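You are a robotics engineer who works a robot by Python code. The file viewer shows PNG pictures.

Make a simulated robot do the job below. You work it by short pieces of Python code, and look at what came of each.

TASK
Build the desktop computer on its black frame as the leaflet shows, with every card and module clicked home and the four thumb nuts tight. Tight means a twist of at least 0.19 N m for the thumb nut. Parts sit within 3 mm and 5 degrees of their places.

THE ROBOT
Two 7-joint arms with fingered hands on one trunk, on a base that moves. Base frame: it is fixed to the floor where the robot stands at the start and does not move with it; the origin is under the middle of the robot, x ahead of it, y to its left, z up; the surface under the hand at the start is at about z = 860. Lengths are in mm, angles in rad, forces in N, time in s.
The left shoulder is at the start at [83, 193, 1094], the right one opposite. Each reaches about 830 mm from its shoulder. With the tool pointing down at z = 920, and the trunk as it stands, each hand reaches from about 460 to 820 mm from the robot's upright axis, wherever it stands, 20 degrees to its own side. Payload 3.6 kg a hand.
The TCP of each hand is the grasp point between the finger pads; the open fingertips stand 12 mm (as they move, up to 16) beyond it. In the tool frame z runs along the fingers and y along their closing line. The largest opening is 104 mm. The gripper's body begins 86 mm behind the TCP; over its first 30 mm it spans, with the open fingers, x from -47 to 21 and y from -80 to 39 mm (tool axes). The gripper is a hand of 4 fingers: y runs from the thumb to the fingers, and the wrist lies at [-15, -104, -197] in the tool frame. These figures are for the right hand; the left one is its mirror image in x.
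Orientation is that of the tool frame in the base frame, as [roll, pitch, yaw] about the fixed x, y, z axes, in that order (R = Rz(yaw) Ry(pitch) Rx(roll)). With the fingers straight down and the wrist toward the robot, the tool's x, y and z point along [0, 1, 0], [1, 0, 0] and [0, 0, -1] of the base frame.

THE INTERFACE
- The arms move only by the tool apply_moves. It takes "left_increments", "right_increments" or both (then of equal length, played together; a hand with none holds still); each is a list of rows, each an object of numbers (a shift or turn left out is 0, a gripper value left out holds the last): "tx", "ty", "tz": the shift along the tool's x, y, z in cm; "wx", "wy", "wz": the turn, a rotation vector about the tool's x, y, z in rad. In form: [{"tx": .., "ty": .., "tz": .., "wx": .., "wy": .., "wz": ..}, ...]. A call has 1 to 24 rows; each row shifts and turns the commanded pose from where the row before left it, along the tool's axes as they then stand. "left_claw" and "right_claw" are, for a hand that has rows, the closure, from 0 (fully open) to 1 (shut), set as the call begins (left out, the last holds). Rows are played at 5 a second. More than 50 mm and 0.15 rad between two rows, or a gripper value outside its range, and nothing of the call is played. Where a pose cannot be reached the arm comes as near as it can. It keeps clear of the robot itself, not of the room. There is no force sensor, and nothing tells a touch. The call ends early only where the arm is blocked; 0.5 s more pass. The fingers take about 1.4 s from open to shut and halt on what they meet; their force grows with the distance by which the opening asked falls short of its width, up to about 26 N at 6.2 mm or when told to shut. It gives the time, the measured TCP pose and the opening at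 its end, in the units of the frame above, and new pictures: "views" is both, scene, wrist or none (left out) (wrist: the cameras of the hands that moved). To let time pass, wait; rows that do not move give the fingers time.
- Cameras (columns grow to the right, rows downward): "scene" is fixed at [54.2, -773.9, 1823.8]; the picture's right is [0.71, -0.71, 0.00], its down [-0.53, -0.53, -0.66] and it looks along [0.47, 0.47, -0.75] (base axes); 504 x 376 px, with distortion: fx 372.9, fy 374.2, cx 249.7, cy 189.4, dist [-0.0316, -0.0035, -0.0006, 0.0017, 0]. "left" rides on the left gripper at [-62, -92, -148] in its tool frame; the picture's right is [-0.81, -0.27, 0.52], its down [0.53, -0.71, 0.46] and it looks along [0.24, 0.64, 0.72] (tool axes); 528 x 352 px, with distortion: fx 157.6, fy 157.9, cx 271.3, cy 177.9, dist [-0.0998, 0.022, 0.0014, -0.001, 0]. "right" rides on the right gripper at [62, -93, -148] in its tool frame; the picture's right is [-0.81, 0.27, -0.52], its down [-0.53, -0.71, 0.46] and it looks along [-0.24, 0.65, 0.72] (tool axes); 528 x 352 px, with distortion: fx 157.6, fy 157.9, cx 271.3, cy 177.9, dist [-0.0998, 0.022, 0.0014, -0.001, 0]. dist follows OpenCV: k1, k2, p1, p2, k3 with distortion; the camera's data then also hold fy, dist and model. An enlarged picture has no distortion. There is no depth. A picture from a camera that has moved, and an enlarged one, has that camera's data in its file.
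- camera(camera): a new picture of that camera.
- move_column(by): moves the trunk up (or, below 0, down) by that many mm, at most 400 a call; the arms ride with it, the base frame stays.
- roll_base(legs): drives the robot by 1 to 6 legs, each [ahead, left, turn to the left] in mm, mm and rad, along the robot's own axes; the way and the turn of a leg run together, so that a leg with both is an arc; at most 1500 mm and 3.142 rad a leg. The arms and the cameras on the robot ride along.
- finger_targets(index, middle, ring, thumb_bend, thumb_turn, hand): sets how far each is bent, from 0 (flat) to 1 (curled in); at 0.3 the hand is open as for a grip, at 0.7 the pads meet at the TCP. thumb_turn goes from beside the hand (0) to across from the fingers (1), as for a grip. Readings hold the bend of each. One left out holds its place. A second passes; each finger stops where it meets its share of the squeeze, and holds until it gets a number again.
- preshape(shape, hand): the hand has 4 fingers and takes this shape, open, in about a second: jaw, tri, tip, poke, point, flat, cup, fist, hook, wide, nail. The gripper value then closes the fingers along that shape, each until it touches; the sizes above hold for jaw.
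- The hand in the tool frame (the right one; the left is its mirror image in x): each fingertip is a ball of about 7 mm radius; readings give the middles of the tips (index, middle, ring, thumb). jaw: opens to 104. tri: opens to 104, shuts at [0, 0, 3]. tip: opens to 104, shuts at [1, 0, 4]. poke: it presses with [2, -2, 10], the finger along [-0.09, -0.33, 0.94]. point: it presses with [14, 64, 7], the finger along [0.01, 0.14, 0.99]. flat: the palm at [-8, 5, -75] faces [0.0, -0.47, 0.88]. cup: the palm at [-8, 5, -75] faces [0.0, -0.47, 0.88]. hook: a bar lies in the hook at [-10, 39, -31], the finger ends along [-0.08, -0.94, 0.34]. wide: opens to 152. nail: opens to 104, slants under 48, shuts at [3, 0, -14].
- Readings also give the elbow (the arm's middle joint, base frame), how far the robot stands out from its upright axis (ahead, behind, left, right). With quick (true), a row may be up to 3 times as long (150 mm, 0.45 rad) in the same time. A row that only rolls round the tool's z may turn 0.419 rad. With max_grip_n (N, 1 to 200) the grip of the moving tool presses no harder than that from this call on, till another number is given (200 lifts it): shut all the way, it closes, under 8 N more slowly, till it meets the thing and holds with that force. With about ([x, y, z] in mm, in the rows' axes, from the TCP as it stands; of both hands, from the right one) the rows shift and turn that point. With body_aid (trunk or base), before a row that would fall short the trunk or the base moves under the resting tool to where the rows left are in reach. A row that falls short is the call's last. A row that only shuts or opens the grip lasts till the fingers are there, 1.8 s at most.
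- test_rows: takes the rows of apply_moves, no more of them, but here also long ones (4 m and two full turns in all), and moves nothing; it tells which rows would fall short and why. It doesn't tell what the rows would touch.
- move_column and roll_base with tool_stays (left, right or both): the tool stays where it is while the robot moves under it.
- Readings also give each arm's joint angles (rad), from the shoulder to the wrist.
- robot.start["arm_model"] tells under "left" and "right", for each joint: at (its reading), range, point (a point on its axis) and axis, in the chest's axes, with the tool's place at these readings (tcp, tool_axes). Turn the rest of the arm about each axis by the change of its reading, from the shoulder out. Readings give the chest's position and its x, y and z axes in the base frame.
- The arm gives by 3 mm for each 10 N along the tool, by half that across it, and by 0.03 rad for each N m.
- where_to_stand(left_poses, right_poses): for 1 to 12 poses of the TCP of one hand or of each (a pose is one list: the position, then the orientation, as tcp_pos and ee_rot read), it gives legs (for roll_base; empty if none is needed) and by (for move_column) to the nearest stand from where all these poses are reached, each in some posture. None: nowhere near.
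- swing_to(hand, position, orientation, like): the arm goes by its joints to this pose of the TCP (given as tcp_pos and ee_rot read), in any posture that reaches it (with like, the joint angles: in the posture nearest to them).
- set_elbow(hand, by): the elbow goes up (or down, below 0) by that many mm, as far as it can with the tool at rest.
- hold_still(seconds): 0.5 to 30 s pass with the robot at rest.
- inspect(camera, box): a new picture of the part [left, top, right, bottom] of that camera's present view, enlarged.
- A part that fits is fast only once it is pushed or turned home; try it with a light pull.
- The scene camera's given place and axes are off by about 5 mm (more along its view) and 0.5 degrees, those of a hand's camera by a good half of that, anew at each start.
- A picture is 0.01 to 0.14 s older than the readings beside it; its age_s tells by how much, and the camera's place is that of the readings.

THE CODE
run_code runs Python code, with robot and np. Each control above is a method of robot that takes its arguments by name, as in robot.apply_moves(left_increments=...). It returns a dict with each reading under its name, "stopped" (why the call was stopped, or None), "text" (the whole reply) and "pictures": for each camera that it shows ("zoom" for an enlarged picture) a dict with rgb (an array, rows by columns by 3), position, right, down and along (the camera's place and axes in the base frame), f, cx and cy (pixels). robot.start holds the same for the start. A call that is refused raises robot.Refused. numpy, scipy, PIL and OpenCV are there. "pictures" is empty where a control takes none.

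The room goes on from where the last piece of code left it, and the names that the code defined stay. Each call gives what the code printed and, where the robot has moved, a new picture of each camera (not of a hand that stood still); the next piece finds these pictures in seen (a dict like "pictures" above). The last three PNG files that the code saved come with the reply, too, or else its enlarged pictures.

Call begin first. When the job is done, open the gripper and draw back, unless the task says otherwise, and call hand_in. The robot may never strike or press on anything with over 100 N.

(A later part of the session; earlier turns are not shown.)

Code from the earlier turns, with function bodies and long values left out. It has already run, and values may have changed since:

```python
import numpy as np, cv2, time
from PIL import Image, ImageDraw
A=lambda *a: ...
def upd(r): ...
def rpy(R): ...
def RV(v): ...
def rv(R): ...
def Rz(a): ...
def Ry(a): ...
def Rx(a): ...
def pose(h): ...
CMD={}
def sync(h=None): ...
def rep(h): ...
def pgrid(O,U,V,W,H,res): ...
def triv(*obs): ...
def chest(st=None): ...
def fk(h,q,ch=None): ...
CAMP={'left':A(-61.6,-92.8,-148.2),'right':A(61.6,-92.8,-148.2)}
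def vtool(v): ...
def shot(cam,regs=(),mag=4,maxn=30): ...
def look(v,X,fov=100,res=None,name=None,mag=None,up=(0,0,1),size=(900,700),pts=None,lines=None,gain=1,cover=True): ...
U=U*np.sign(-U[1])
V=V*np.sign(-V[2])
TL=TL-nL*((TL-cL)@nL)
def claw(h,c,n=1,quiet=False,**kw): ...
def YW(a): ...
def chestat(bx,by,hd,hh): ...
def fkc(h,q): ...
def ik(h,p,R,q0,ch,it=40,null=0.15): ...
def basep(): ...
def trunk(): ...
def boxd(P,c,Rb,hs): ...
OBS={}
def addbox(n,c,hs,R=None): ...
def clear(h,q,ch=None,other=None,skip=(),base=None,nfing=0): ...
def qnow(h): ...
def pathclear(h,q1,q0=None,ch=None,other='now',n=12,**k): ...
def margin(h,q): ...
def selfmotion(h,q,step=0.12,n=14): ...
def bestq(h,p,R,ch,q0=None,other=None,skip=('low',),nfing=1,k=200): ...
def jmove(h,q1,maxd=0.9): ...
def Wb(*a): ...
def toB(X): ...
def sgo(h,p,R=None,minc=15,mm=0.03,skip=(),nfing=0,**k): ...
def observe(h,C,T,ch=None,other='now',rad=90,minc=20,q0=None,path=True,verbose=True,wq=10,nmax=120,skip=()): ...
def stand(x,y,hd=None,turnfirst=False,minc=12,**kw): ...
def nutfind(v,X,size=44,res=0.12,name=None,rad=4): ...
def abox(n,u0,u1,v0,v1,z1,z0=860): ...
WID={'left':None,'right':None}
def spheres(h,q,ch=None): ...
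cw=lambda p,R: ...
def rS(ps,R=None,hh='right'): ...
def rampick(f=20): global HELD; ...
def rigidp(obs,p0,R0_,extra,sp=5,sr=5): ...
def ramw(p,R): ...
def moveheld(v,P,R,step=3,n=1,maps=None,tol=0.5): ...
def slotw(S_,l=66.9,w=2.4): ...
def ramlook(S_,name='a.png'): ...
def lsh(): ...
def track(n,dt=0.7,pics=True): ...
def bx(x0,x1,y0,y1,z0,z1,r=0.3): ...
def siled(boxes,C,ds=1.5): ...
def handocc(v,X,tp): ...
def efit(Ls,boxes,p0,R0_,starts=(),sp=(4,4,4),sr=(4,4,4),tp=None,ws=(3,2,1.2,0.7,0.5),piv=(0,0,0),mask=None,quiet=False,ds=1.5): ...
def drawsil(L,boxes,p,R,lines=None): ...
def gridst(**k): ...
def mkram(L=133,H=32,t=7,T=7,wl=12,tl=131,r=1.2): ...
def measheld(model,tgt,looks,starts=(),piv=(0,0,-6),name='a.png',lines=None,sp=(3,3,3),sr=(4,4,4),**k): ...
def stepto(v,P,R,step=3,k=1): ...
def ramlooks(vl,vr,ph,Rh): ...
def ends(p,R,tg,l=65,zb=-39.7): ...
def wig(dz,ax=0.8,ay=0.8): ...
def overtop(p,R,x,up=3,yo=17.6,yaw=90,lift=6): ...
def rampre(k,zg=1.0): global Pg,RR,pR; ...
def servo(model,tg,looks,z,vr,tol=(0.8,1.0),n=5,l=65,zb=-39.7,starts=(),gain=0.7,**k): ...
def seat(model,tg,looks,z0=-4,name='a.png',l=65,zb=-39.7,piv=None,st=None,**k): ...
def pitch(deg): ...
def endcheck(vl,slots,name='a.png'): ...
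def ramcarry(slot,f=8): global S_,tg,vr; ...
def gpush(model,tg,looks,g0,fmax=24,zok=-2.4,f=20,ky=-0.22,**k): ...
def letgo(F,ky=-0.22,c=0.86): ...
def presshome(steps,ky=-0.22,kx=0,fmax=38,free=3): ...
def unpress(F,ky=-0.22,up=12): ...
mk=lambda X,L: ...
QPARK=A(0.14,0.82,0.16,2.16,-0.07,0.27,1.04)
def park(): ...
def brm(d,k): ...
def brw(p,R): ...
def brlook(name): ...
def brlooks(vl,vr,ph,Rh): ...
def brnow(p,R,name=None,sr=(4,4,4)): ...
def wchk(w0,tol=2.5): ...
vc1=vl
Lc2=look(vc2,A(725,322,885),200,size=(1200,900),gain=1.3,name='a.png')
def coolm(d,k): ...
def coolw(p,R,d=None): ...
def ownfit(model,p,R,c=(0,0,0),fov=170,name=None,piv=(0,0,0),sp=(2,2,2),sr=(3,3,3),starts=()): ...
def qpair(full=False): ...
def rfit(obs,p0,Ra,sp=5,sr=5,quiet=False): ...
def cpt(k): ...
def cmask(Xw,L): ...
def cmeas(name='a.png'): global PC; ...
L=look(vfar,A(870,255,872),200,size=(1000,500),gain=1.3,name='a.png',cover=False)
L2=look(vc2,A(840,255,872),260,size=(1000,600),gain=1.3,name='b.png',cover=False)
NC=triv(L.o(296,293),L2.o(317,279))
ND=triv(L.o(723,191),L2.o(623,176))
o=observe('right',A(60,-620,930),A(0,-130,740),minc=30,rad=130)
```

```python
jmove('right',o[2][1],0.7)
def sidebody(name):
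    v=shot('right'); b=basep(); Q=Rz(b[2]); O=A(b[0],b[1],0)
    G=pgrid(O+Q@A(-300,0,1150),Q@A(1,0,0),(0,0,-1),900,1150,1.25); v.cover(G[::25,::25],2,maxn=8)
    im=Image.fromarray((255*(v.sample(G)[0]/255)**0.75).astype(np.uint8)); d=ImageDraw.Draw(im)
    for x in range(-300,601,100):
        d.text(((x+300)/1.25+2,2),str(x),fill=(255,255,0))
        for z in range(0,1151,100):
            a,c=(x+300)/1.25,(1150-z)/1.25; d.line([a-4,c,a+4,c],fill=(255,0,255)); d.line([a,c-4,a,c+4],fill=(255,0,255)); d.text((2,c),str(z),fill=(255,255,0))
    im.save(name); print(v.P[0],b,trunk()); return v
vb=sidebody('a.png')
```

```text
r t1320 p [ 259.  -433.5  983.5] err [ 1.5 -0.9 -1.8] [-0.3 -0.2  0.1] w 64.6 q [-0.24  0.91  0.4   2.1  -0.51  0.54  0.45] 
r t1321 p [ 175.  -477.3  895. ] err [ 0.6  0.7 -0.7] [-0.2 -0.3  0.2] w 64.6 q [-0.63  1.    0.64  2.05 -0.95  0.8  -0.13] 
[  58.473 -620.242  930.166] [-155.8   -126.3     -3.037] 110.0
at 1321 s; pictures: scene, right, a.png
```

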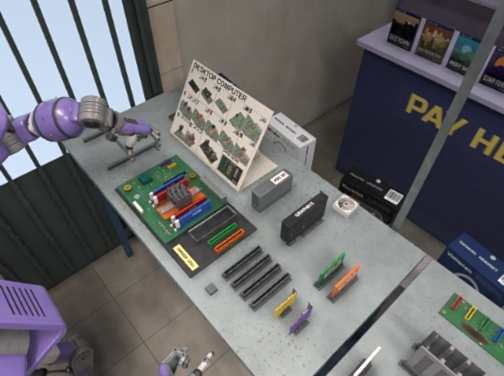

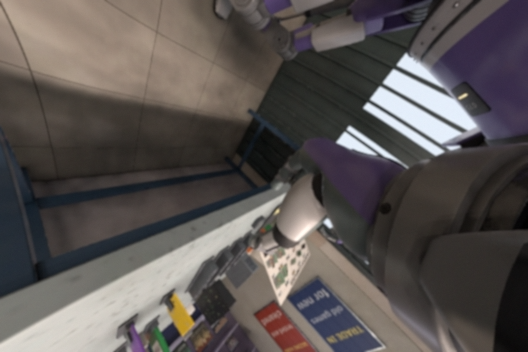

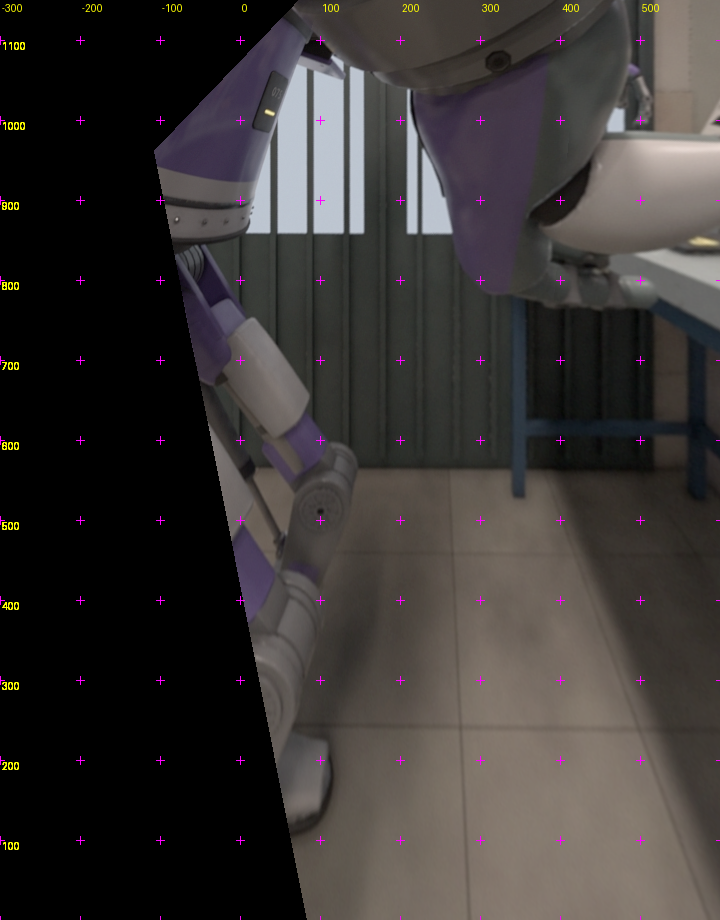

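```python
v=vb; look(v,A(500,100,450),2200,size=(1000,800),gain=1.6,name='b.png',mag=2)
pr,Rr=CMD['right']; cam=pr+Rr@CAMP['right']; Q=Rz(25)
sgo('right',cam+Q@(pr-cam),Q@Rr,step=15)
vb2=sidebody('a.png')
```

```text
r t1323 p [ 102.6 -443.6  894.1] err [-1.1 -0.5 -1.6] [-0.  -0.1  0.2] w 64.6 q [-0.67  1.01  0.68  2.01 -0.91  1.21 -0.41] 
[  58.976 -622.238  929.588] [-155.8   -126.3     -3.037] 110.0
at 1323 s; pictures: scene, right, b.png, a.png
```

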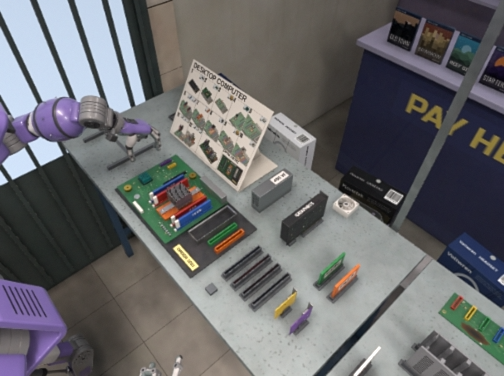

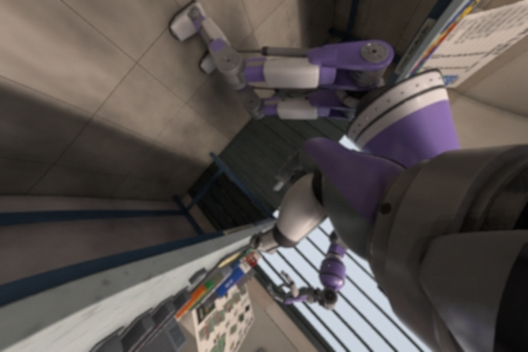

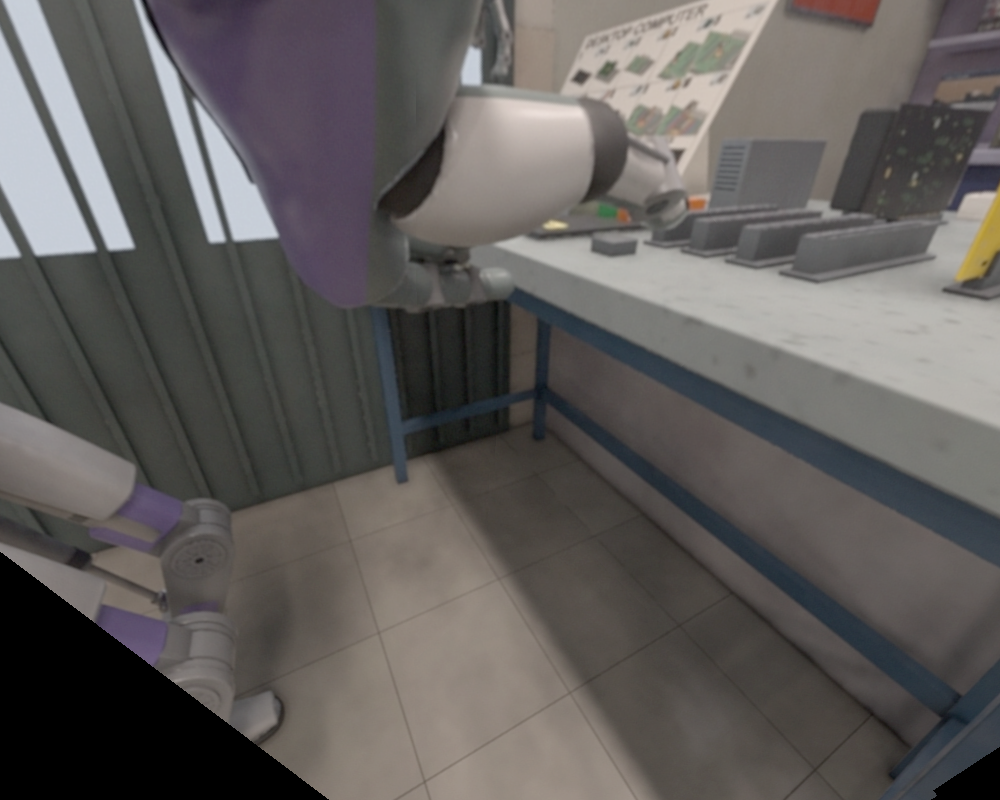

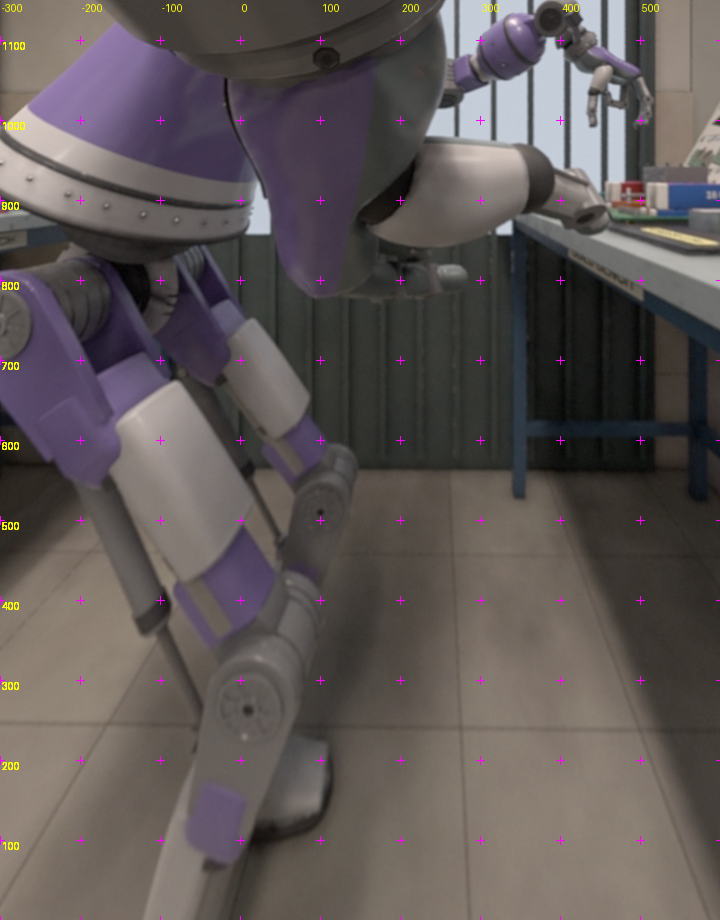

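```python
sgo('right',pr,Rr,step=15)
print(pathclear('right',QPARK)); jmove('right',QPARK,0.7)
NC=A(858.06,298.7,876.2); ND=A(873.8,206.7,876.0)
addbox('foot',TL*[1,1,0]+U*210+Wb(-57,0,861),(95,212,4))
def tiltR(psi,al,be=0): return YW(psi)@Ry(al)@Rx(be)
print([tiltR(-90,a)[:,2].round(2) for a in (20,-20)],[tiltR(0,0,b)[:,2].round(2) for b in (10,-10)])
WID['left']=40
import itertools,time
t0=time.time(); res=[]
for bxx,by,hd,hh in itertools.product((190,),(40,100,160),(-25,-10),(40,108)):
    ch=chestat(bxx,by,hd,hh)
    for psi,al in itertools.product((-90,-70,-50),(0,15,30,45)):
        R=tiltR(psi,al)
        if R[0,2]<-0.1: R=tiltR(psi,-al)
        sc,q,m,cl=bestq('left',ND+A(0,0,-1),R,ch,q0=A(1.5,1.1,-1.0,1.0,1.7,-1.2,-1.0),skip=('low','foot'),k=150)
        res.append((sc,(bxx,by,hd,hh),psi,al,round(m,2),cl,q.round(2)))
res.sort(key=lambda t:-t[0])
for r in res[:16]: print(r)
print(time.time()-t0)
```

```text
r t1325 p [ 173.8 -478.4  895.7] err [-0.6 -0.4 -0. ] [0.2 0.  0.1] w 64.6 q [-0.62  1.    0.64  2.05 -0.96  0.81 -0.11] 
(np.float64(56.720967809712874), 'low')
r t1326 p [ 257.  -431.7  984.3] err [ 0.1  0.9 -0.4] [-0.2  0.1 -0.3] w 64.6 q [-0.26  0.92  0.4   2.1  -0.48  0.53  0.43] 
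r t1327 p [ 308.6 -378.2 1088. ] err [-0.7 -0.6  0.9] [-0.   0.1 -0.1] w 64.6 q [ 0.14  0.83  0.16  2.16 -0.04  0.27  1.01] 
[array([ 0.34, -0.02, -0.94]), array([-0.34,  0.02, -0.94])] [array([-0.17,  0.01, -0.98]), array([ 0.17, -0.01, -0.98])]
(np.float64(26.21658646997855), (190, 160, -25, 40), -90, 15, np.float64(0.74), (np.float64(26.21658646997855), 'wall'), array([ 1.38,  0.93, -0.6 ,  1.35,  1.53, -1.27, -1.15]))
(np.float64(25.060053163445886), (190, 160, -10, 40), -90, 15, np.float64(0.62), (np.float64(25.060053163445886), 'leaflet'), array([ 1.95,  0.64, -1.49,  1.07,  1.97, -1.  , -1.29]))
(np.float64(24.9695013759014), (190, 160, -25, 108), -90, 15, np.float64(0.73), (np.float64(24.9695013759014), 'leaflet'), array([ 1.48,  0.97, -1.15,  1.18,  1.84, -0.95, -1.32]))
(np.float64(24.960187086626334), (190, 160, -25, 40), -70, 0, np.float64(0.43), (np.float64(24.960187086626334), 'leaflet'), array([ 2.32,  1.01, -2.13,  1.26,  2.35, -0.79, -0.96]))
(np.float64(23.77812046362203), (190, 160, -25, 40), -90, 0, np.float64(0.54), (np.float64(23.77812046362203), 'leaflet'), array([ 1.94,  0.93, -1.49,  0.99,  2.13, -1.23, -1.27]))
(np.float64(23.560745549838416), (190, 160, -25, 108), -70, 0, np.float64(0.63), (np.float64(23.560745549838416), 'leaflet'), array([ 1.58,  0.93, -1.28,  1.08,  1.88, -0.96, -0.92]))
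(np.float64(23.097442673562952), (190, 160, -10, 40), -70, 0, np.float64(0.5), (np.float64(23.097442673562952), 'leaflet'), array([ 1.93,  0.58, -1.43,  0.95,  1.91, -1.08, -0.89]))
(np.float64(22.26629646077751), (190, 100, -25, 40), -90, 15, np.float64(0.87), (np.float64(22.26629646077751), 'leaflet'), array([ 1.74,  1.19, -1.26,  1.32,  1.98, -1.04, -1.34]))
(np.float64(21.49375255881995), (190, 100, -25, 40), -70, 0, np.float64(0.78), (np.float64(21.49375255881995), 'leaflet'), array([ 1.74,  1.14, -1.22,  1.23,  1.92, -1.1 , -0.91]))
(np.float64(18.70512885742896), (190, 100, -10, 40), -90, 15, np.float64(0.61), (np.float64(18.70512885742896), 'leaflet'), array([ 1.93,  0.75, -1.47,  1.06,  2.03, -1.06, -1.41]))
(np.float64(18.033082023249307), (190, 100, -25, 108), -90, 15, np.float64(0.7), (np.float64(18.033082023249307), 'leaflet'), array([ 1.53,  1.08, -1.28,  1.15,  2.03, -0.95, -1.49]))
(np.float64(17.810026247786425), (190, 160, -10, 108), -90, 15, np.float64(0.37), (np.float64(17.810026247786425), 'leaflet'), array([ 1.74,  0.52, -1.49,  0.82,  2.04, -0.96, -1.49]))
(np.float64(16.801689780866624), (190, 100, -10, 40), -70, 0, np.float64(0.49), (np.float64(16.801689780866624), 'leaflet'), array([ 1.92,  0.68, -1.41,  0.94,  1.96, -1.13, -0.99]))
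(np.float64(16.366783891805113), (190, 100, -25, 108), -70, 0, np.float64(0.6), (np.float64(16.366783891805113), 'leaflet'), array([ 1.54,  1.03, -1.23,  1.05,  1.96, -1.01, -1.06]))
(np.float64(13.795330729986205), (190, 160, -10, 108), -70, 0, np.float64(0.2), (np.float64(13.795330729986205), 'leaflet'), array([ 1.73,  0.43, -1.43,  0.65,  1.98, -1.03, -1.1 ]))
(np.float64(13.48069820408017), (190, 40, -25, 40), -90, 15, np.float64(0.8), (np.float64(13.48069820408017), 'leaflet'), array([ 1.69,  1.27, -1.21,  1.25,  2.07, -1.11, -1.49]))
14.227486848831177
at 1327 s; pictures: scene, right
```

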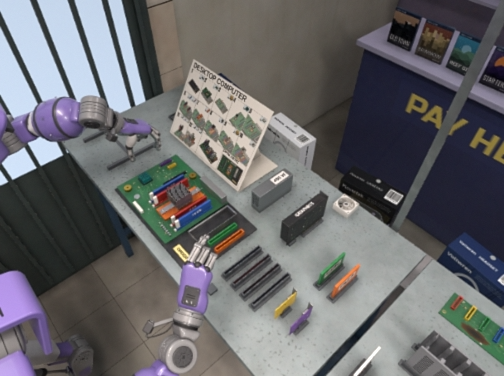

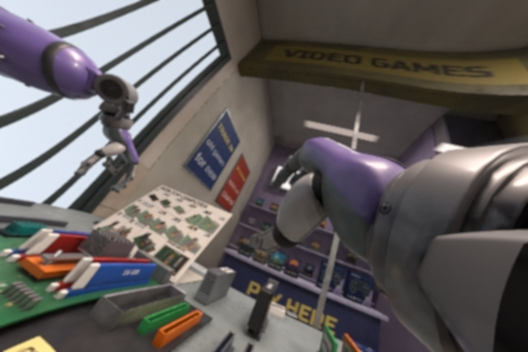

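```python
res=[]
for bxx,by,hd,hh in itertools.product((205,),(140,180,220),(-35,-25,-15),(70,108)):
    ch=chestat(bxx,by,hd,hh)
    for psi in (-90,-78,-66):
        R=YW(psi)
        sc,q,m,cl=bestq('left',ND+A(0,0,-1),R,ch,q0=A(1.6,1.0,-1.2,1.0,1.9,-1.0,-1.0),skip=('low','foot'),k=150)
        s2=bestq('left',ND+A(0,0,25),R,ch,q0=q,skip=('low','foot'),k=150)
        s3=bestq('left',NC+A(0,0,0),YW(-50),ch,q0=q,skip=('low','foot'),k=150)
        res.append((round(min(sc,s2[0],s3[0]),1),(bxx,by,hd,hh),psi,round(m,2),round(cl[0]),cl[1],round(s2[0]),round(s3[0]),s3[3][1],q.round(2)))
res.sort(key=lambda t:-t[0])
for r in res[:14]: print(*r)
```

```text
28.6 (205, 180, -35, 108) -78 0.77 32 leaflet 29 36 wall [ 1.01  0.99 -0.4   1.24  1.55 -1.24 -0.95]
28.1 (205, 220, -25, 108) -78 0.61 31 leaflet 28 31 table [ 1.31  0.66 -0.6   1.06  1.38 -1.29 -0.94]
28.0 (205, 180, -25, 108) -78 0.63 31 leaflet 28 33 wall [ 1.45  0.86 -1.    1.08  1.73 -1.12 -1.  ]
24.6 (205, 220, -35, 108) -78 0.68 33 wall 29 25 table [ 1.03  0.84 -0.28  1.24  1.36 -1.33 -0.89]
23.2 (205, 180, -15, 70) -78 0.55 31 leaflet 28 23 table [ 1.75  0.65 -1.23  1.    1.8  -1.15 -0.98]
22.1 (205, 140, -15, 70) -78 0.56 28 leaflet 25 22 wall [ 1.85  0.75 -1.46  1.01  2.02 -1.09 -1.08]
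19.8 (205, 140, -15, 108) -78 0.39 20 leaflet 20 22 wall [ 1.79  0.66 -1.63  0.84  2.2  -1.02 -1.23]
19.8 (205, 180, -35, 70) -78 0.64 32 leaflet 30 20 table [ 1.04  0.99 -0.23  1.35  1.48 -1.37 -0.87]
19.7 (205, 180, -15, 108) -78 0.38 26 leaflet 24 20 wall [ 1.7   0.58 -1.39  0.83  1.96 -1.06 -1.12]
15.3 (205, 180, -25, 70) -78 0.69 33 leaflet 29 15 table [ 1.39  0.83 -0.65  1.21  1.52 -1.32 -0.89]
15.2 (205, 140, -25, 108) -78 0.63 27 leaflet 25 15 wall [ 1.55  0.97 -1.24  1.08  1.95 -1.05 -1.1 ]
14.6 (205, 220, -15, 70) -78 0.52 32 leaflet 29 15 table [ 1.6   0.48 -0.83  0.97  1.44 -1.3  -0.92]
12.2 (205, 140, -15, 70) -90 0.35 13 leaflet 16 12 wall [ 1.91  0.65 -1.56  0.8   2.18 -1.23 -1.38]
10.1 (205, 140, -25, 70) -78 0.75 31 leaflet 28 10 wall [ 1.62  1.03 -1.15  1.2   1.88 -1.12 -1.  ]
at 1327 s; pictures: none, as the robot has not moved
```

```python
claw('left',0.62)
stand(-50,60,-28,turnfirst=True)
chF=chestat(205,180,-28,108)
sc,qS,m,cl=bestq('left',A(740,365,960),YW(-50),chF,q0=A(1.2,1.0,-0.6,1.5,1.4,-1.3,-0.3),skip=('low','foot'),k=150); print(sc,qS,m,cl)
print('now',qnow('left'),'path',pathclear('left',qS), fk('left',qS)[0], trunk())
for s in np.linspace(0,1,6): print(clear('left',qS,chestat(-50+255*s,60+120*s,-28,108)),clear('right',qnow('right'),chestat(-50+255*s,60+120*s,-28,108)))
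```

```text
left claw 0.62 w 38.7 [[-8.5, 26.4, 3.9], [7.7, 25.5, 4.3], [25.1, -7.8, -54.9], [0.5, -27.4, 2.8]] [0.55, 0.55, 0.95, 0.55, 1.0] 
base [-51.8    56.9   -28.304] t 1332.2 out [641.0, 260.0, 500.0, 500.0] 
-70.99762319911997 [ 0.454  2.127 -0.688  2.026  2.785 -0.271 -1.125] 0.07752355101388897 (np.float64(-70.99762319911997), 'wall')
now [ 1.662  0.906 -1.042  1.82   0.956 -1.412  0.796] path (np.float64(11.008750936430367), 'low') [479.591 246.609 961.291] 110.0
(np.float64(45.0000443249662), 'low') (np.float64(133.68042163944986), 'low')
(np.float64(37.854376800880004), 'wall') (np.float64(129.1001087674634), 'low')
(np.float64(10.641376800880039), 'wall') (np.float64(129.1001087674634), 'low')
(np.float64(-16.571623199119927), 'wall') (np.float64(98.29052909239985), 'low')
(np.float64(-43.784623199120006), 'wall') (np.float64(78.50749649192298), 'low')
(np.float64(-70.99762319911997), 'wall') (np.float64(69.34102816029252), 'low')
at 1332 s; pictures: scene, right, left
```

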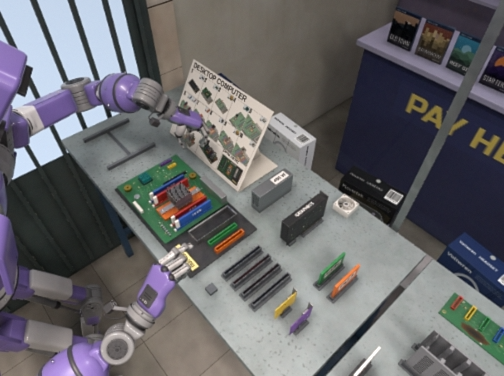

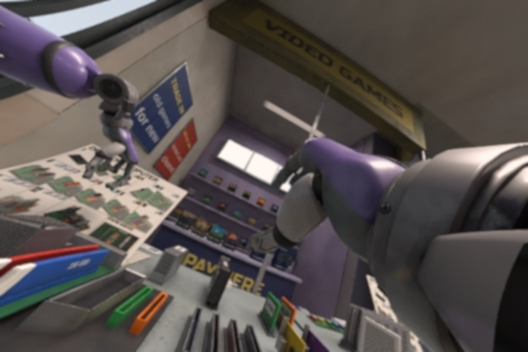

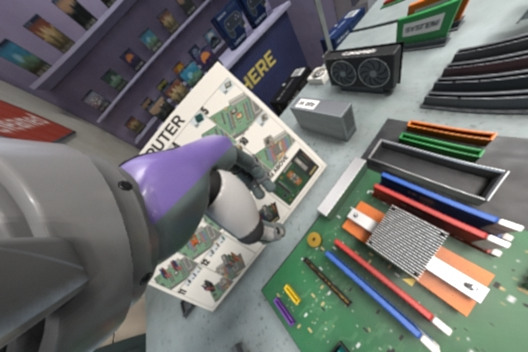

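```python
t0=time.time(); rs=np.random.RandomState(0); res=[]
SK=('low','foot')
for F in ((205,180,-28),(205,160,-22),(205,190,-22)):
    chF=chestat(*F,108)
    for i in range(45):
        P=A(rs.uniform(820,880),rs.uniform(295,345),rs.uniform(905,960)); psi=rs.uniform(-65,-15)
        sc,q,m,cl=bestq('left',P,YW(psi),chF,q0=A(1.4,0.9,-0.9,1.2,1.5,-1.2,-0.3),skip=SK,k=150,nfing=0)
        if sc<15: continue
        for y0 in (F[1]-30,F[1],F[1]+30):
            c=min(clear('left',q,chestat(-50+(F[0]+50)*s,y0+(F[1]-y0)*s,F[2],108),skip=('foot',)) for s in np.linspace(0,1,12))
            res.append((round(min(c[0],sc),1),F,y0,P.round(),round(psi),round(m,2),c[1],q))
res.sort(key=lambda t:-t[0])
for r in res[:12]: print(*r[:-1],r[-1].round(2))
print(time.time()-t0)
```

```text
27.3 (205, 160, -22) 190 [853. 324. 958.] -50 0.28 wall [ 1.01  0.61  0.24  1.49  0.91 -1.73 -0.67]
26.2 (205, 160, -22) 160 [852. 340. 959.] -54 0.25 leaflet [ 1.02  0.63  0.26  1.44  0.95 -1.76 -0.76]
25.0 (205, 190, -22) 190 [869. 340. 950.] -57 0.25 leaflet [ 1.11  0.54  0.24  1.34  0.85 -1.76 -0.85]
24.9 (205, 160, -22) 160 [855. 343. 941.] -63 0.21 leaflet [ 1.07  0.61  0.28  1.31  0.94 -1.8  -0.98]
24.8 (205, 190, -22) 190 [862. 343. 960.] -42 0.33 wall [ 1.01  0.59  0.22  1.53  0.82 -1.68 -0.52]
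24.0 (205, 190, -22) 220 [874. 330. 943.] -49 0.32 wall [ 1.07  0.52  0.22  1.41  0.79 -1.68 -0.69]
22.3 (205, 190, -22) 220 [873. 318. 945.] -45 0.34 low [ 1.06  0.51  0.2   1.46  0.76 -1.66 -0.59]
21.7 (205, 180, -28) 210 [879. 325. 946.] -63 0.25 wall [ 1.04  0.66  0.31  1.3   0.95 -1.76 -0.93]
21.1 (205, 160, -22) 190 [863. 315. 936.] -56 0.33 leaflet [ 1.04  0.6   0.19  1.38  0.94 -1.68 -0.79]
20.4 (205, 190, -22) 220 [874. 315. 935.] -51 0.32 low [ 1.08  0.49  0.22  1.39  0.78 -1.68 -0.73]
20.2 (205, 190, -22) 220 [871. 318. 957.] -36 0.36 low [ 1.03  0.53  0.18  1.55  0.7  -1.65 -0.4 ]
20.0 (205, 180, -28) 210 [878. 314. 949.] -39 0.44 wall [ 0.88  0.71  0.24  1.56  0.87 -1.57 -0.39]
13.178232431411743
at 1332 s; pictures: none, as the robot has not moved
```

```python
F=(205,165,-22); chF=chestat(*F,108)
qX=res[0][-1].copy()
def simpath(h,q,poses,ch,skip=SK,null=0.05):
    p0,Ra=fk(h,q,ch)[:2]
    for p,R in poses:
        w=rv(R@Ra.T); worst=(1e9,''); mg=9
        for s in np.linspace(0,1,6)[1:]:
            q,m,_=ik(h,p0+(p-p0)*s,RV(w*s)@Ra,q,ch,it=14,null=null); mg=min(mg,m); worst=min(worst,clear(h,q,ch,skip=skip,nfing=1))
        print(p.round(),'m%.2f'%mg,'clr %.0f %s'%worst,q.round(2)); p0,Ra=p,R
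    return q
simpath('left',qX,[(A(875,290,920),YW(-70)),(ND+A(0,0,28),YW(-78)),(ND,YW(-78))],chF)
simpath('left',qX,[(NC+A(0,0,30),YW(-55)),(NC,YW(-55))],chF)
print(fk('left',qX)[0],pathclear('left',qX))
for y0 in (165,190): print(y0,min(clear('left',qX,chestat(-50+255*s,y0+(165-y0)*s,-22,108),skip=('foot',)) for s in np.linspace(0,1,20)))
```

```text
[875. 290. 920.] m0.35 clr 28 wall [ 1.19  0.74 -0.2   1.15  1.26 -1.53 -0.97]
[874. 207. 904.] m0.51 clr 18 leaflet [ 1.32  0.66 -0.48  1.07  1.34 -1.42 -1.  ]
[874. 207. 876.] m0.57 clr 19 leaflet [ 1.32  0.68 -0.6   1.02  1.43 -1.32 -1.04]
[858. 299. 906.] m0.36 clr 17 wall [ 0.96  0.75 -0.06  1.41  1.13 -1.43 -0.66]
[858. 299. 876.] m0.61 clr 3 wall [ 0.94  0.81 -0.19  1.37  1.22 -1.29 -0.67]
[606.228 157.046 958.588] (np.float64(31.67117349693416), 'low')
165 (np.float64(17.776493339967004), 'leaflet')
190 (np.float64(27.304591946478467), 'wall')
at 1332 s; pictures: none, as the robot has not moved
```

```python
def planq(h,q,poses,ch=None,skip=SK,ds=35,k=150,verbose=True):
    ch=ch or chest(); p0,Ra=fk(h,q,ch)[:2]; Q=[]
    for p,R in poses:
        w=rv(R@Ra.T); n=max(1,int(np.ceil(max(np.linalg.norm(p-p0)/ds,np.linalg.norm(w)/0.25))))
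        for s in np.linspace(0,1,n+1)[1:]:
            q1,m,_=ik(h,p0+(p-p0)*s,RV(w*s)@Ra,q,ch,it=14,null=0.0)
            c=[(min(margin(h,x)*k,cl[0],45)-2*np.linalg.norm(x-q1),x,cl) for x in selfmotion(h,q1,0.08,4) for cl in [clear(h,x,ch,skip=skip,nfing=1)]]
            sc,q,cl=max(c,key=lambda t:t[0]); Q.append((q,p0+(p-p0)*s,RV(w*s)@Ra,cl,m))
            if verbose: print(Q[-1][1].round(),'m%.2f'%margin(h,q),'clr %.0f %s'%cl,q.round(2))
        p0,Ra=p,R
    return Q
def runq(h,Q,minc=12):
    if min(x[3][0] for x in Q)<minc or min(x[4] for x in Q)<0: raise RuntimeError('plan too tight')
    for q,p,R,cl,m in Q:
        r=upd(robot.swing_to(hand=h,position=[float(x) for x in p],orientation=[float(x) for x in rpy(R)],like=[float(x) for x in q]))
        if r['stopped']: sync(h); raise RuntimeError(r['text'][:300])
        CMD[h]=(A(p),R); c=clear(h,qnow(h),skip=SK,nfing=1)
        if c[0]<minc-3: raise RuntimeError('clear %.0f %s'%c)
    rep(h); print('clear',c)
jmove('left',qX,0.7)
stand(-50,190,-22)
print(clear('left',qnow('left')),trunk())
stand(80,177,-22)
print(clear('left',qnow('left')),trunk(),pose('left')[0])
vs=shot('scene'); look(vs,A(600,330,1000),800,size=(1100,850),gain=1.3,name='a.png');
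```

```text
l t1334 p [ 588.4    7.4 1047.2] err [-0.  -0.6  0.3] [0.  0.1 0.1] w 39.2 q [ 1.43  0.8  -0.59  1.71  0.93 -1.53  0.3 ] 
l t1335 p [ 609.4   67.2 1024. ] err [ 0.7 -0.2 -0.6] [-0.2  0.1 -0.2] w 39.2 q [ 1.23  0.72 -0.19  1.6   0.94 -1.61 -0.18] 
l t1336 p [606.7 154.1 959.2] err [ 1.2 -0.9  0.2] [ 0.1  0.1 -0.1] w 39.3 q [ 1.    0.64  0.22  1.49  0.94 -1.7  -0.65] 
base [-48.7   191.8   -21.944] t 1338.5 out [598.0, 260.0, 526.0, 501.0] 
(np.float64(19.98716114985683), 'wall') 110.0
base [ 75.2   175.2   -22.345] t 1340.3 out [598.0, 260.0, 526.0, 501.0] 
(np.float64(27.04795322159464), 'wall') 110.0 [719.2 343.4 958.1]
at 1340 s; pictures: scene, right, left, a.png
```

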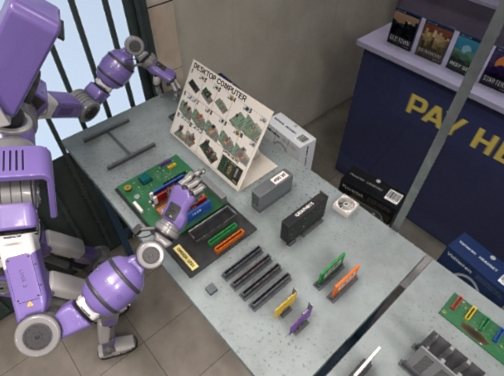

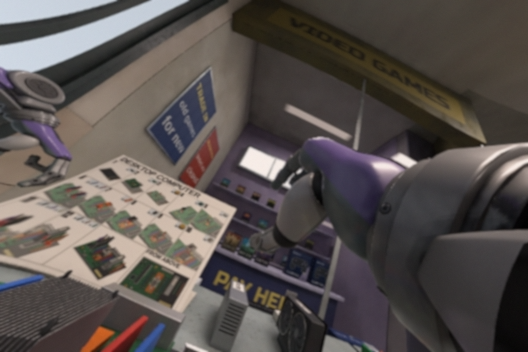

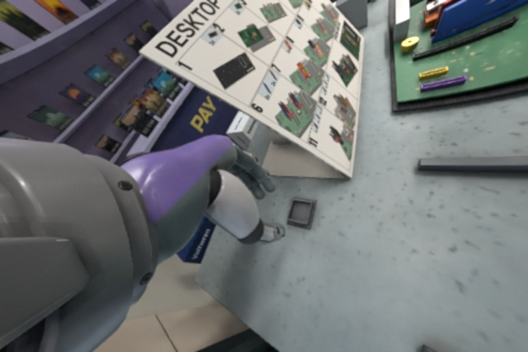

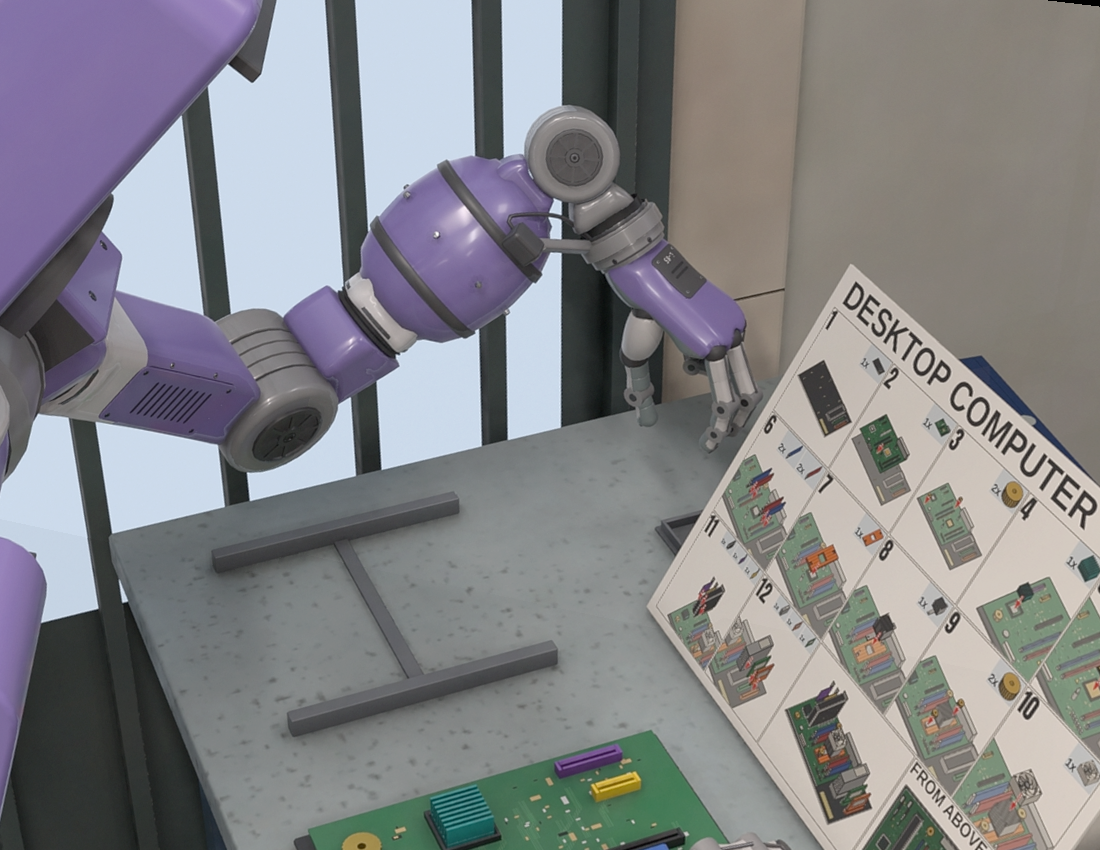

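```python
stand(150,170,-22); print(clear('left',qnow('left')),clear('right',qnow('right')))
stand(203,166,-22); print(clear('left',qnow('left')),clear('right',qnow('right')),trunk(),pose('left')[0])
vs=shot('scene'); look(vs,A(400,200,950),1000,size=(1100,850),gain=1.3,name='a.png')
vl=shot('left'); look(vl,A(865,255,872),220,size=(1000,800),gain=1.3,name='b.png',pts=[NC,ND]);
```

```text
base [148.9   175.2   -22.116] t 1341.9 out [598.0, 260.0, 526.0, 501.0] 
(np.float64(25.869324850070257), 'wall') (np.float64(75.36312431661568), 'low')
base [202.4   165.2   -22.059] t 1343.4 out [598.0, 260.0, 526.0, 501.0] 
(np.float64(31.551385273896926), 'wall') (np.float64(55.25963800080157), 'low') 110.0 [846.7 332.7 960.3]
at 1343 s; pictures: scene, right, left, a.png, b.png
```

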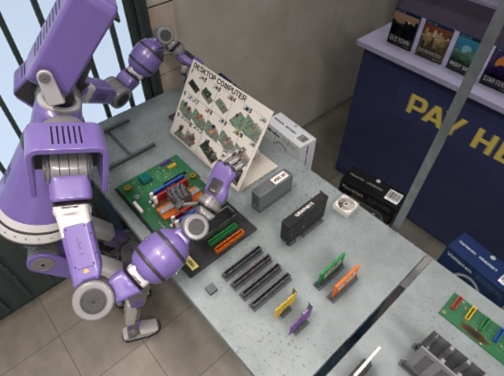

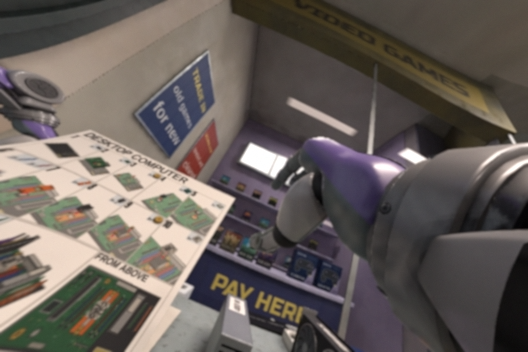

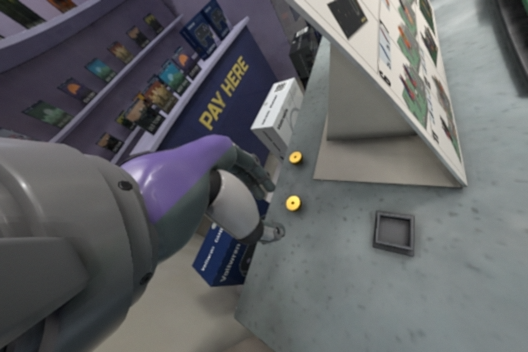

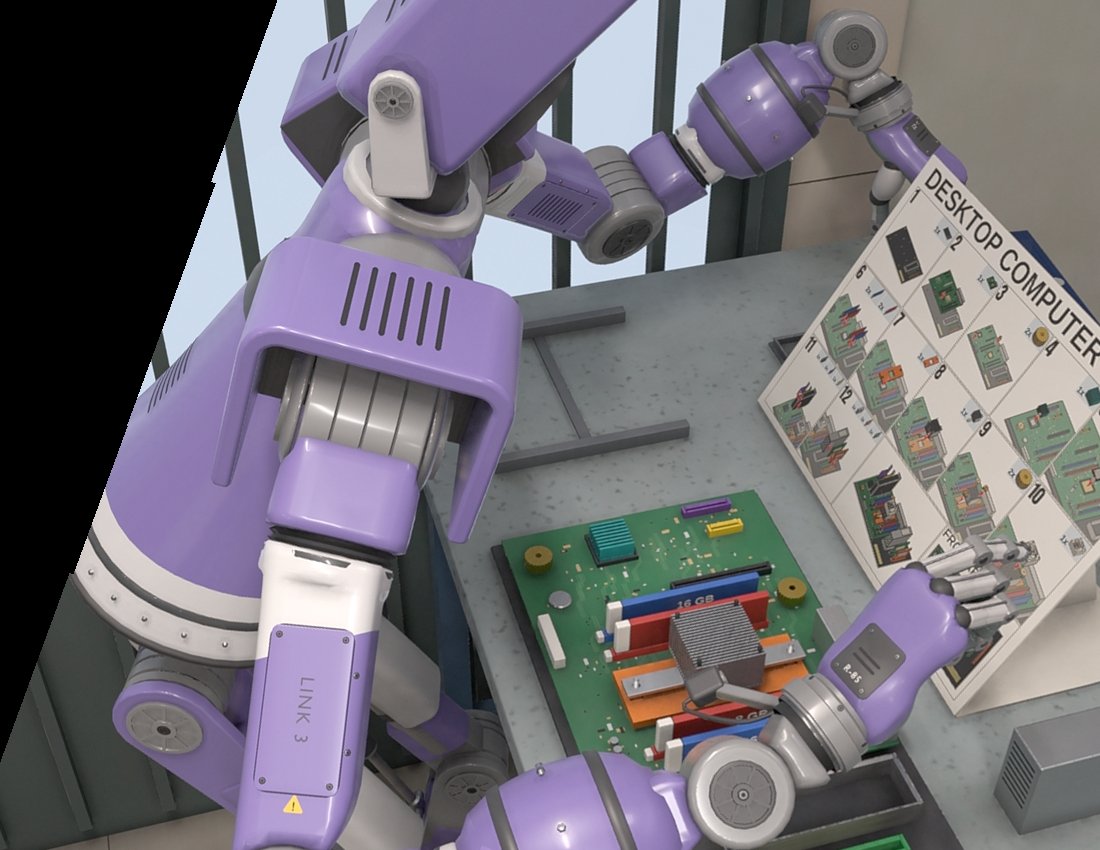

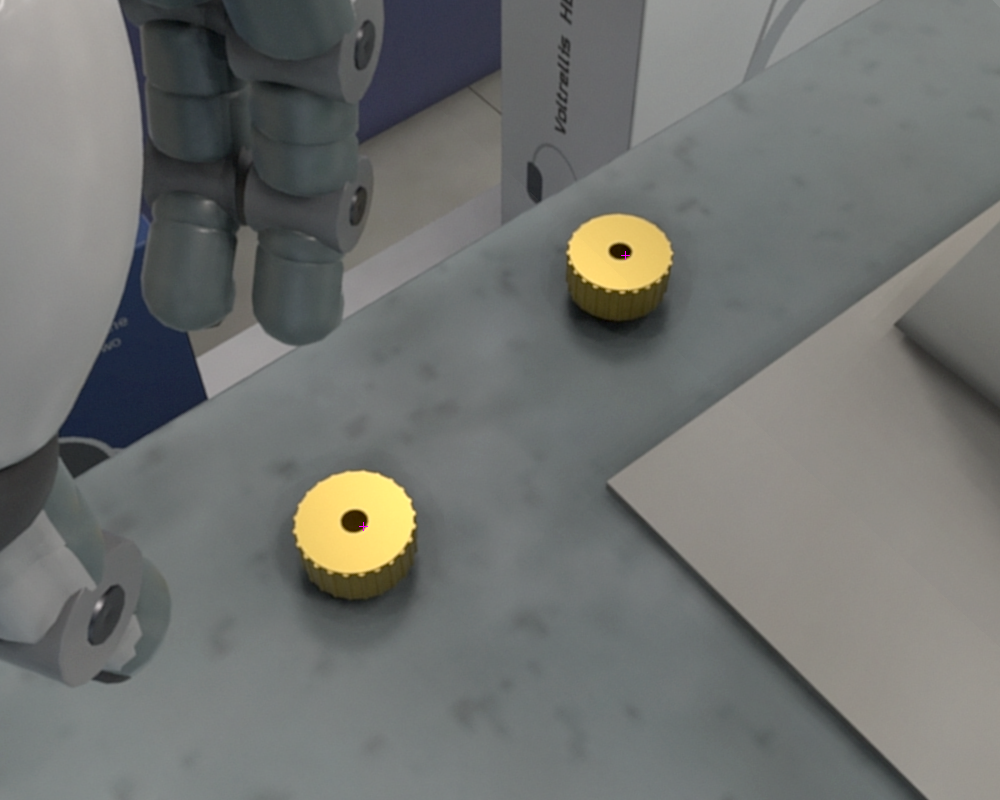

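```python
Ln=look(vl,A(865,255,872),220,size=(1000,800),gain=1.3)
print(triv(Ln.o(354,521),L2.o(317,279),L.o(296,293)),triv(Ln.o(620,251),L2.o(623,176),L.o(723,191)),Ln.onz(897,324,864),Ln.onz(608,484,864))
NC=triv(Ln.o(354,521),L2.o(317,279))[0]; ND=triv(Ln.o(620,251),L2.o(623,176))[0]; print(NC,ND)
c=toB(Ln.onz(897,324,864)); abox('prop',c[0]-60,c[0],c[1]-280,c[1],1050)
Q=planq('left',qnow('left'),[(A(875,290,925),YW(-70)),(ND+A(0,0,28),YW(-78))])
Q2=planq('left',Q[-1][0],[(ND+A(0,0,-1.5),YW(-78))])
```

```text
(array([861.507, 298.275, 873.762]), array([0.28, 0.32, 0.47])) (array([876.532, 205.498, 874.073]), array([0.09, 0.34, 0.27])) [821.744 166.57  864.   ] [836.605 249.058 864.   ]
[862.024 298.266 872.886] [876.82  205.331 873.587]
[860. 311. 942.] m0.30 clr 48 wall [ 1.1   0.59  0.17  1.32  0.94 -1.71 -0.86]
[875. 290. 925.] m0.32 clr 62 leaflet [ 1.21  0.56  0.07  1.11  0.97 -1.69 -1.07]
[876. 262. 917.] m0.39 clr 45 leaflet [ 1.24  0.57 -0.06  1.08  1.05 -1.62 -1.05]
[876. 234. 909.] m0.51 clr 32 leaflet [ 1.29  0.63 -0.31  1.04  1.23 -1.5  -1.03]
[877. 205. 902.] m0.53 clr 16 leaflet [ 1.38  0.65 -0.56  0.98  1.39 -1.39 -1.03]
[877. 205. 872.] m0.48 clr 18 leaflet [ 1.42  0.7  -0.79  0.93  1.56 -1.24 -1.08]
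at 1343 s; pictures: none, as the robot has not moved
```

```python
for psi in (-66,-72,-78,-84,-90):
    sc,q,m,cl=bestq('left',ND+A(0,0,20),YW(psi),chest(),q0=Q[-1][0],skip=SK,k=150)
    S_=spheres('left',q); d=boxd(S_[:,:3],*OBS['leaflet'])-S_[:,3]; print(psi,round(sc),round(m,2),cl[1],q.round(2),d.round())
for psi in (-75,-82):
  for al in (5,10):
    R=tiltR(psi,al,3); sc,q,m,cl=bestq('left',ND+A(0,0,20),R,chest(),q0=Q[-1][0],skip=SK,k=150)
    S_=spheres('left',q); d=boxd(S_[:,:3],*OBS['leaflet'])-S_[:,3]; print(psi,al,R[:,2].round(2),round(sc),round(m,2),cl[1],q.round(2),d.round())
```

```text
-66 12 0.69 leaflet [ 1.34  0.75 -0.68  1.14  1.4  -1.2  -0.75] [265. 207. 150.  95.  28.  18.  24.  56.  89. 118. 118. 159. 175. 155.  12.]
-72 22 0.61 leaflet [ 1.87  0.86 -1.74  1.06  2.19 -0.86 -1.01] [278. 227. 177. 111.  36.  22.  32.  62.  92. 117. 122. 156. 173. 157.  22.]
-78 24 0.52 leaflet [ 1.68  0.81 -1.34  0.97  1.96 -1.07 -1.08] [270. 214. 158.  97.  29.  24.  40.  69.  95. 117. 125. 153. 170. 160.  33.]
-84 22 0.42 leaflet [ 1.78  0.77 -1.55  0.87  2.16 -1.1  -1.26] [268. 209. 149.  88.  22.  25.  48.  75.  98. 116. 129. 149. 168. 163.  44.]
-90 12 0.3 leaflet [ 1.8   0.71 -1.59  0.75  2.23 -1.19 -1.41] [264. 201. 134.  74.  12.  25.  56.  81. 101. 115. 132. 145. 165. 165.  55.]
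-75 5 [ 0.07  0.07 -0.99] 11 0.69 leaflet [ 1.72  0.87 -1.44  1.14  1.84 -0.94 -0.91] [276. 225. 176. 110.  32.  11.  15.  52.  86. 112. 119. 153. 172. 157.  14.]
-75 10 [ 0.16  0.09 -0.98] 1 0.8 leaflet [ 1.59  0.9  -1.24  1.25  1.63 -0.94 -0.83] [278. 229. 185. 118.  38.   9.   1.  40.  78. 105. 115. 150. 172. 157.   7.]
-82 5 [ 0.08  0.06 -0.99] 13 0.61 leaflet [ 1.69  0.83 -1.37  1.06  1.88 -1.04 -1.09] [272. 218. 165. 100.  27.  13.  24.  58.  88. 110. 122. 149. 169. 160.  27.]
-82 10 [ 0.17  0.07 -0.98] 11 0.73 leaflet [ 1.56  0.87 -1.16  1.18  1.67 -1.02 -1.02] [274. 223. 174. 110.  34.  12.  11.  47.  80. 103. 118. 146. 168. 160.  21.]
at 1343 s; pictures: none, as the robot has not moved
```

```python
RD=tiltR(-78,0,-3); print(RD[:,2])
Q=planq('left',qnow('left'),[(A(875,290,925),YW(-70)),(ND+A(0,0,28),RD)],ds=22)
Q2=planq('left',Q[-1][0],[(ND+A(0,0,0),RD)],ds=15)
WID['left']=None
runq('left',Q,minc=20)
v=shot('left'); c,im=nutfind(v,ND,name='a.png'); print(c,vtool(v)[0])
vs=shot('scene'); look(vs,A(780,270,1080),450,size=(1000,850),gain=1.3,name='b.png');
```

```text
[ 0.008 -0.052 -0.999]
[855. 318. 947.] m0.29 clr 43 wall [ 1.07  0.59  0.2   1.38  0.93 -1.72 -0.8 ]
[865. 304. 936.] m0.30 clr 52 wall [ 1.14  0.58  0.14  1.26  0.95 -1.7  -0.93]
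[875. 290. 925.] m0.32 clr 62 leaflet [ 1.21  0.56  0.08  1.11  0.97 -1.69 -1.07]
[875. 269. 919.] m0.33 clr 46 leaflet [ 1.23  0.53  0.06  1.09  0.96 -1.67 -1.09]
[876. 248. 913.] m0.45 clr 42 leaflet [ 1.25  0.6  -0.16  1.06  1.16 -1.55 -1.05]
[876. 226. 907.] m0.57 clr 36 leaflet [ 1.3   0.66 -0.4   1.03  1.34 -1.43 -1.04]
[877. 205. 902.] m0.54 clr 26 leaflet [ 1.38  0.7  -0.64  0.99  1.51 -1.32 -1.06]
[877. 205. 888.] m0.51 clr 30 leaflet [ 1.45  0.75 -0.87  0.96  1.68 -1.21 -1.09]
[877. 205. 874.] m0.48 clr 31 leaflet [ 1.53  0.78 -1.1   0.93  1.86 -1.1  -1.14]
l t1350 p [876.7 205.5 902. ] err [-0.1  0.2  0.4] [-0.1 -0.1 -0.1] w 39.3 q [ 1.36  0.7  -0.6   1.    1.49 -1.33 -1.06] 
clear (np.float64(27.604209462198128), 'leaflet')
[876.486 206.06  873.587] [876.822 206.198 901.301]
at 1350 s; pictures: scene, left, a.png, b.png
```

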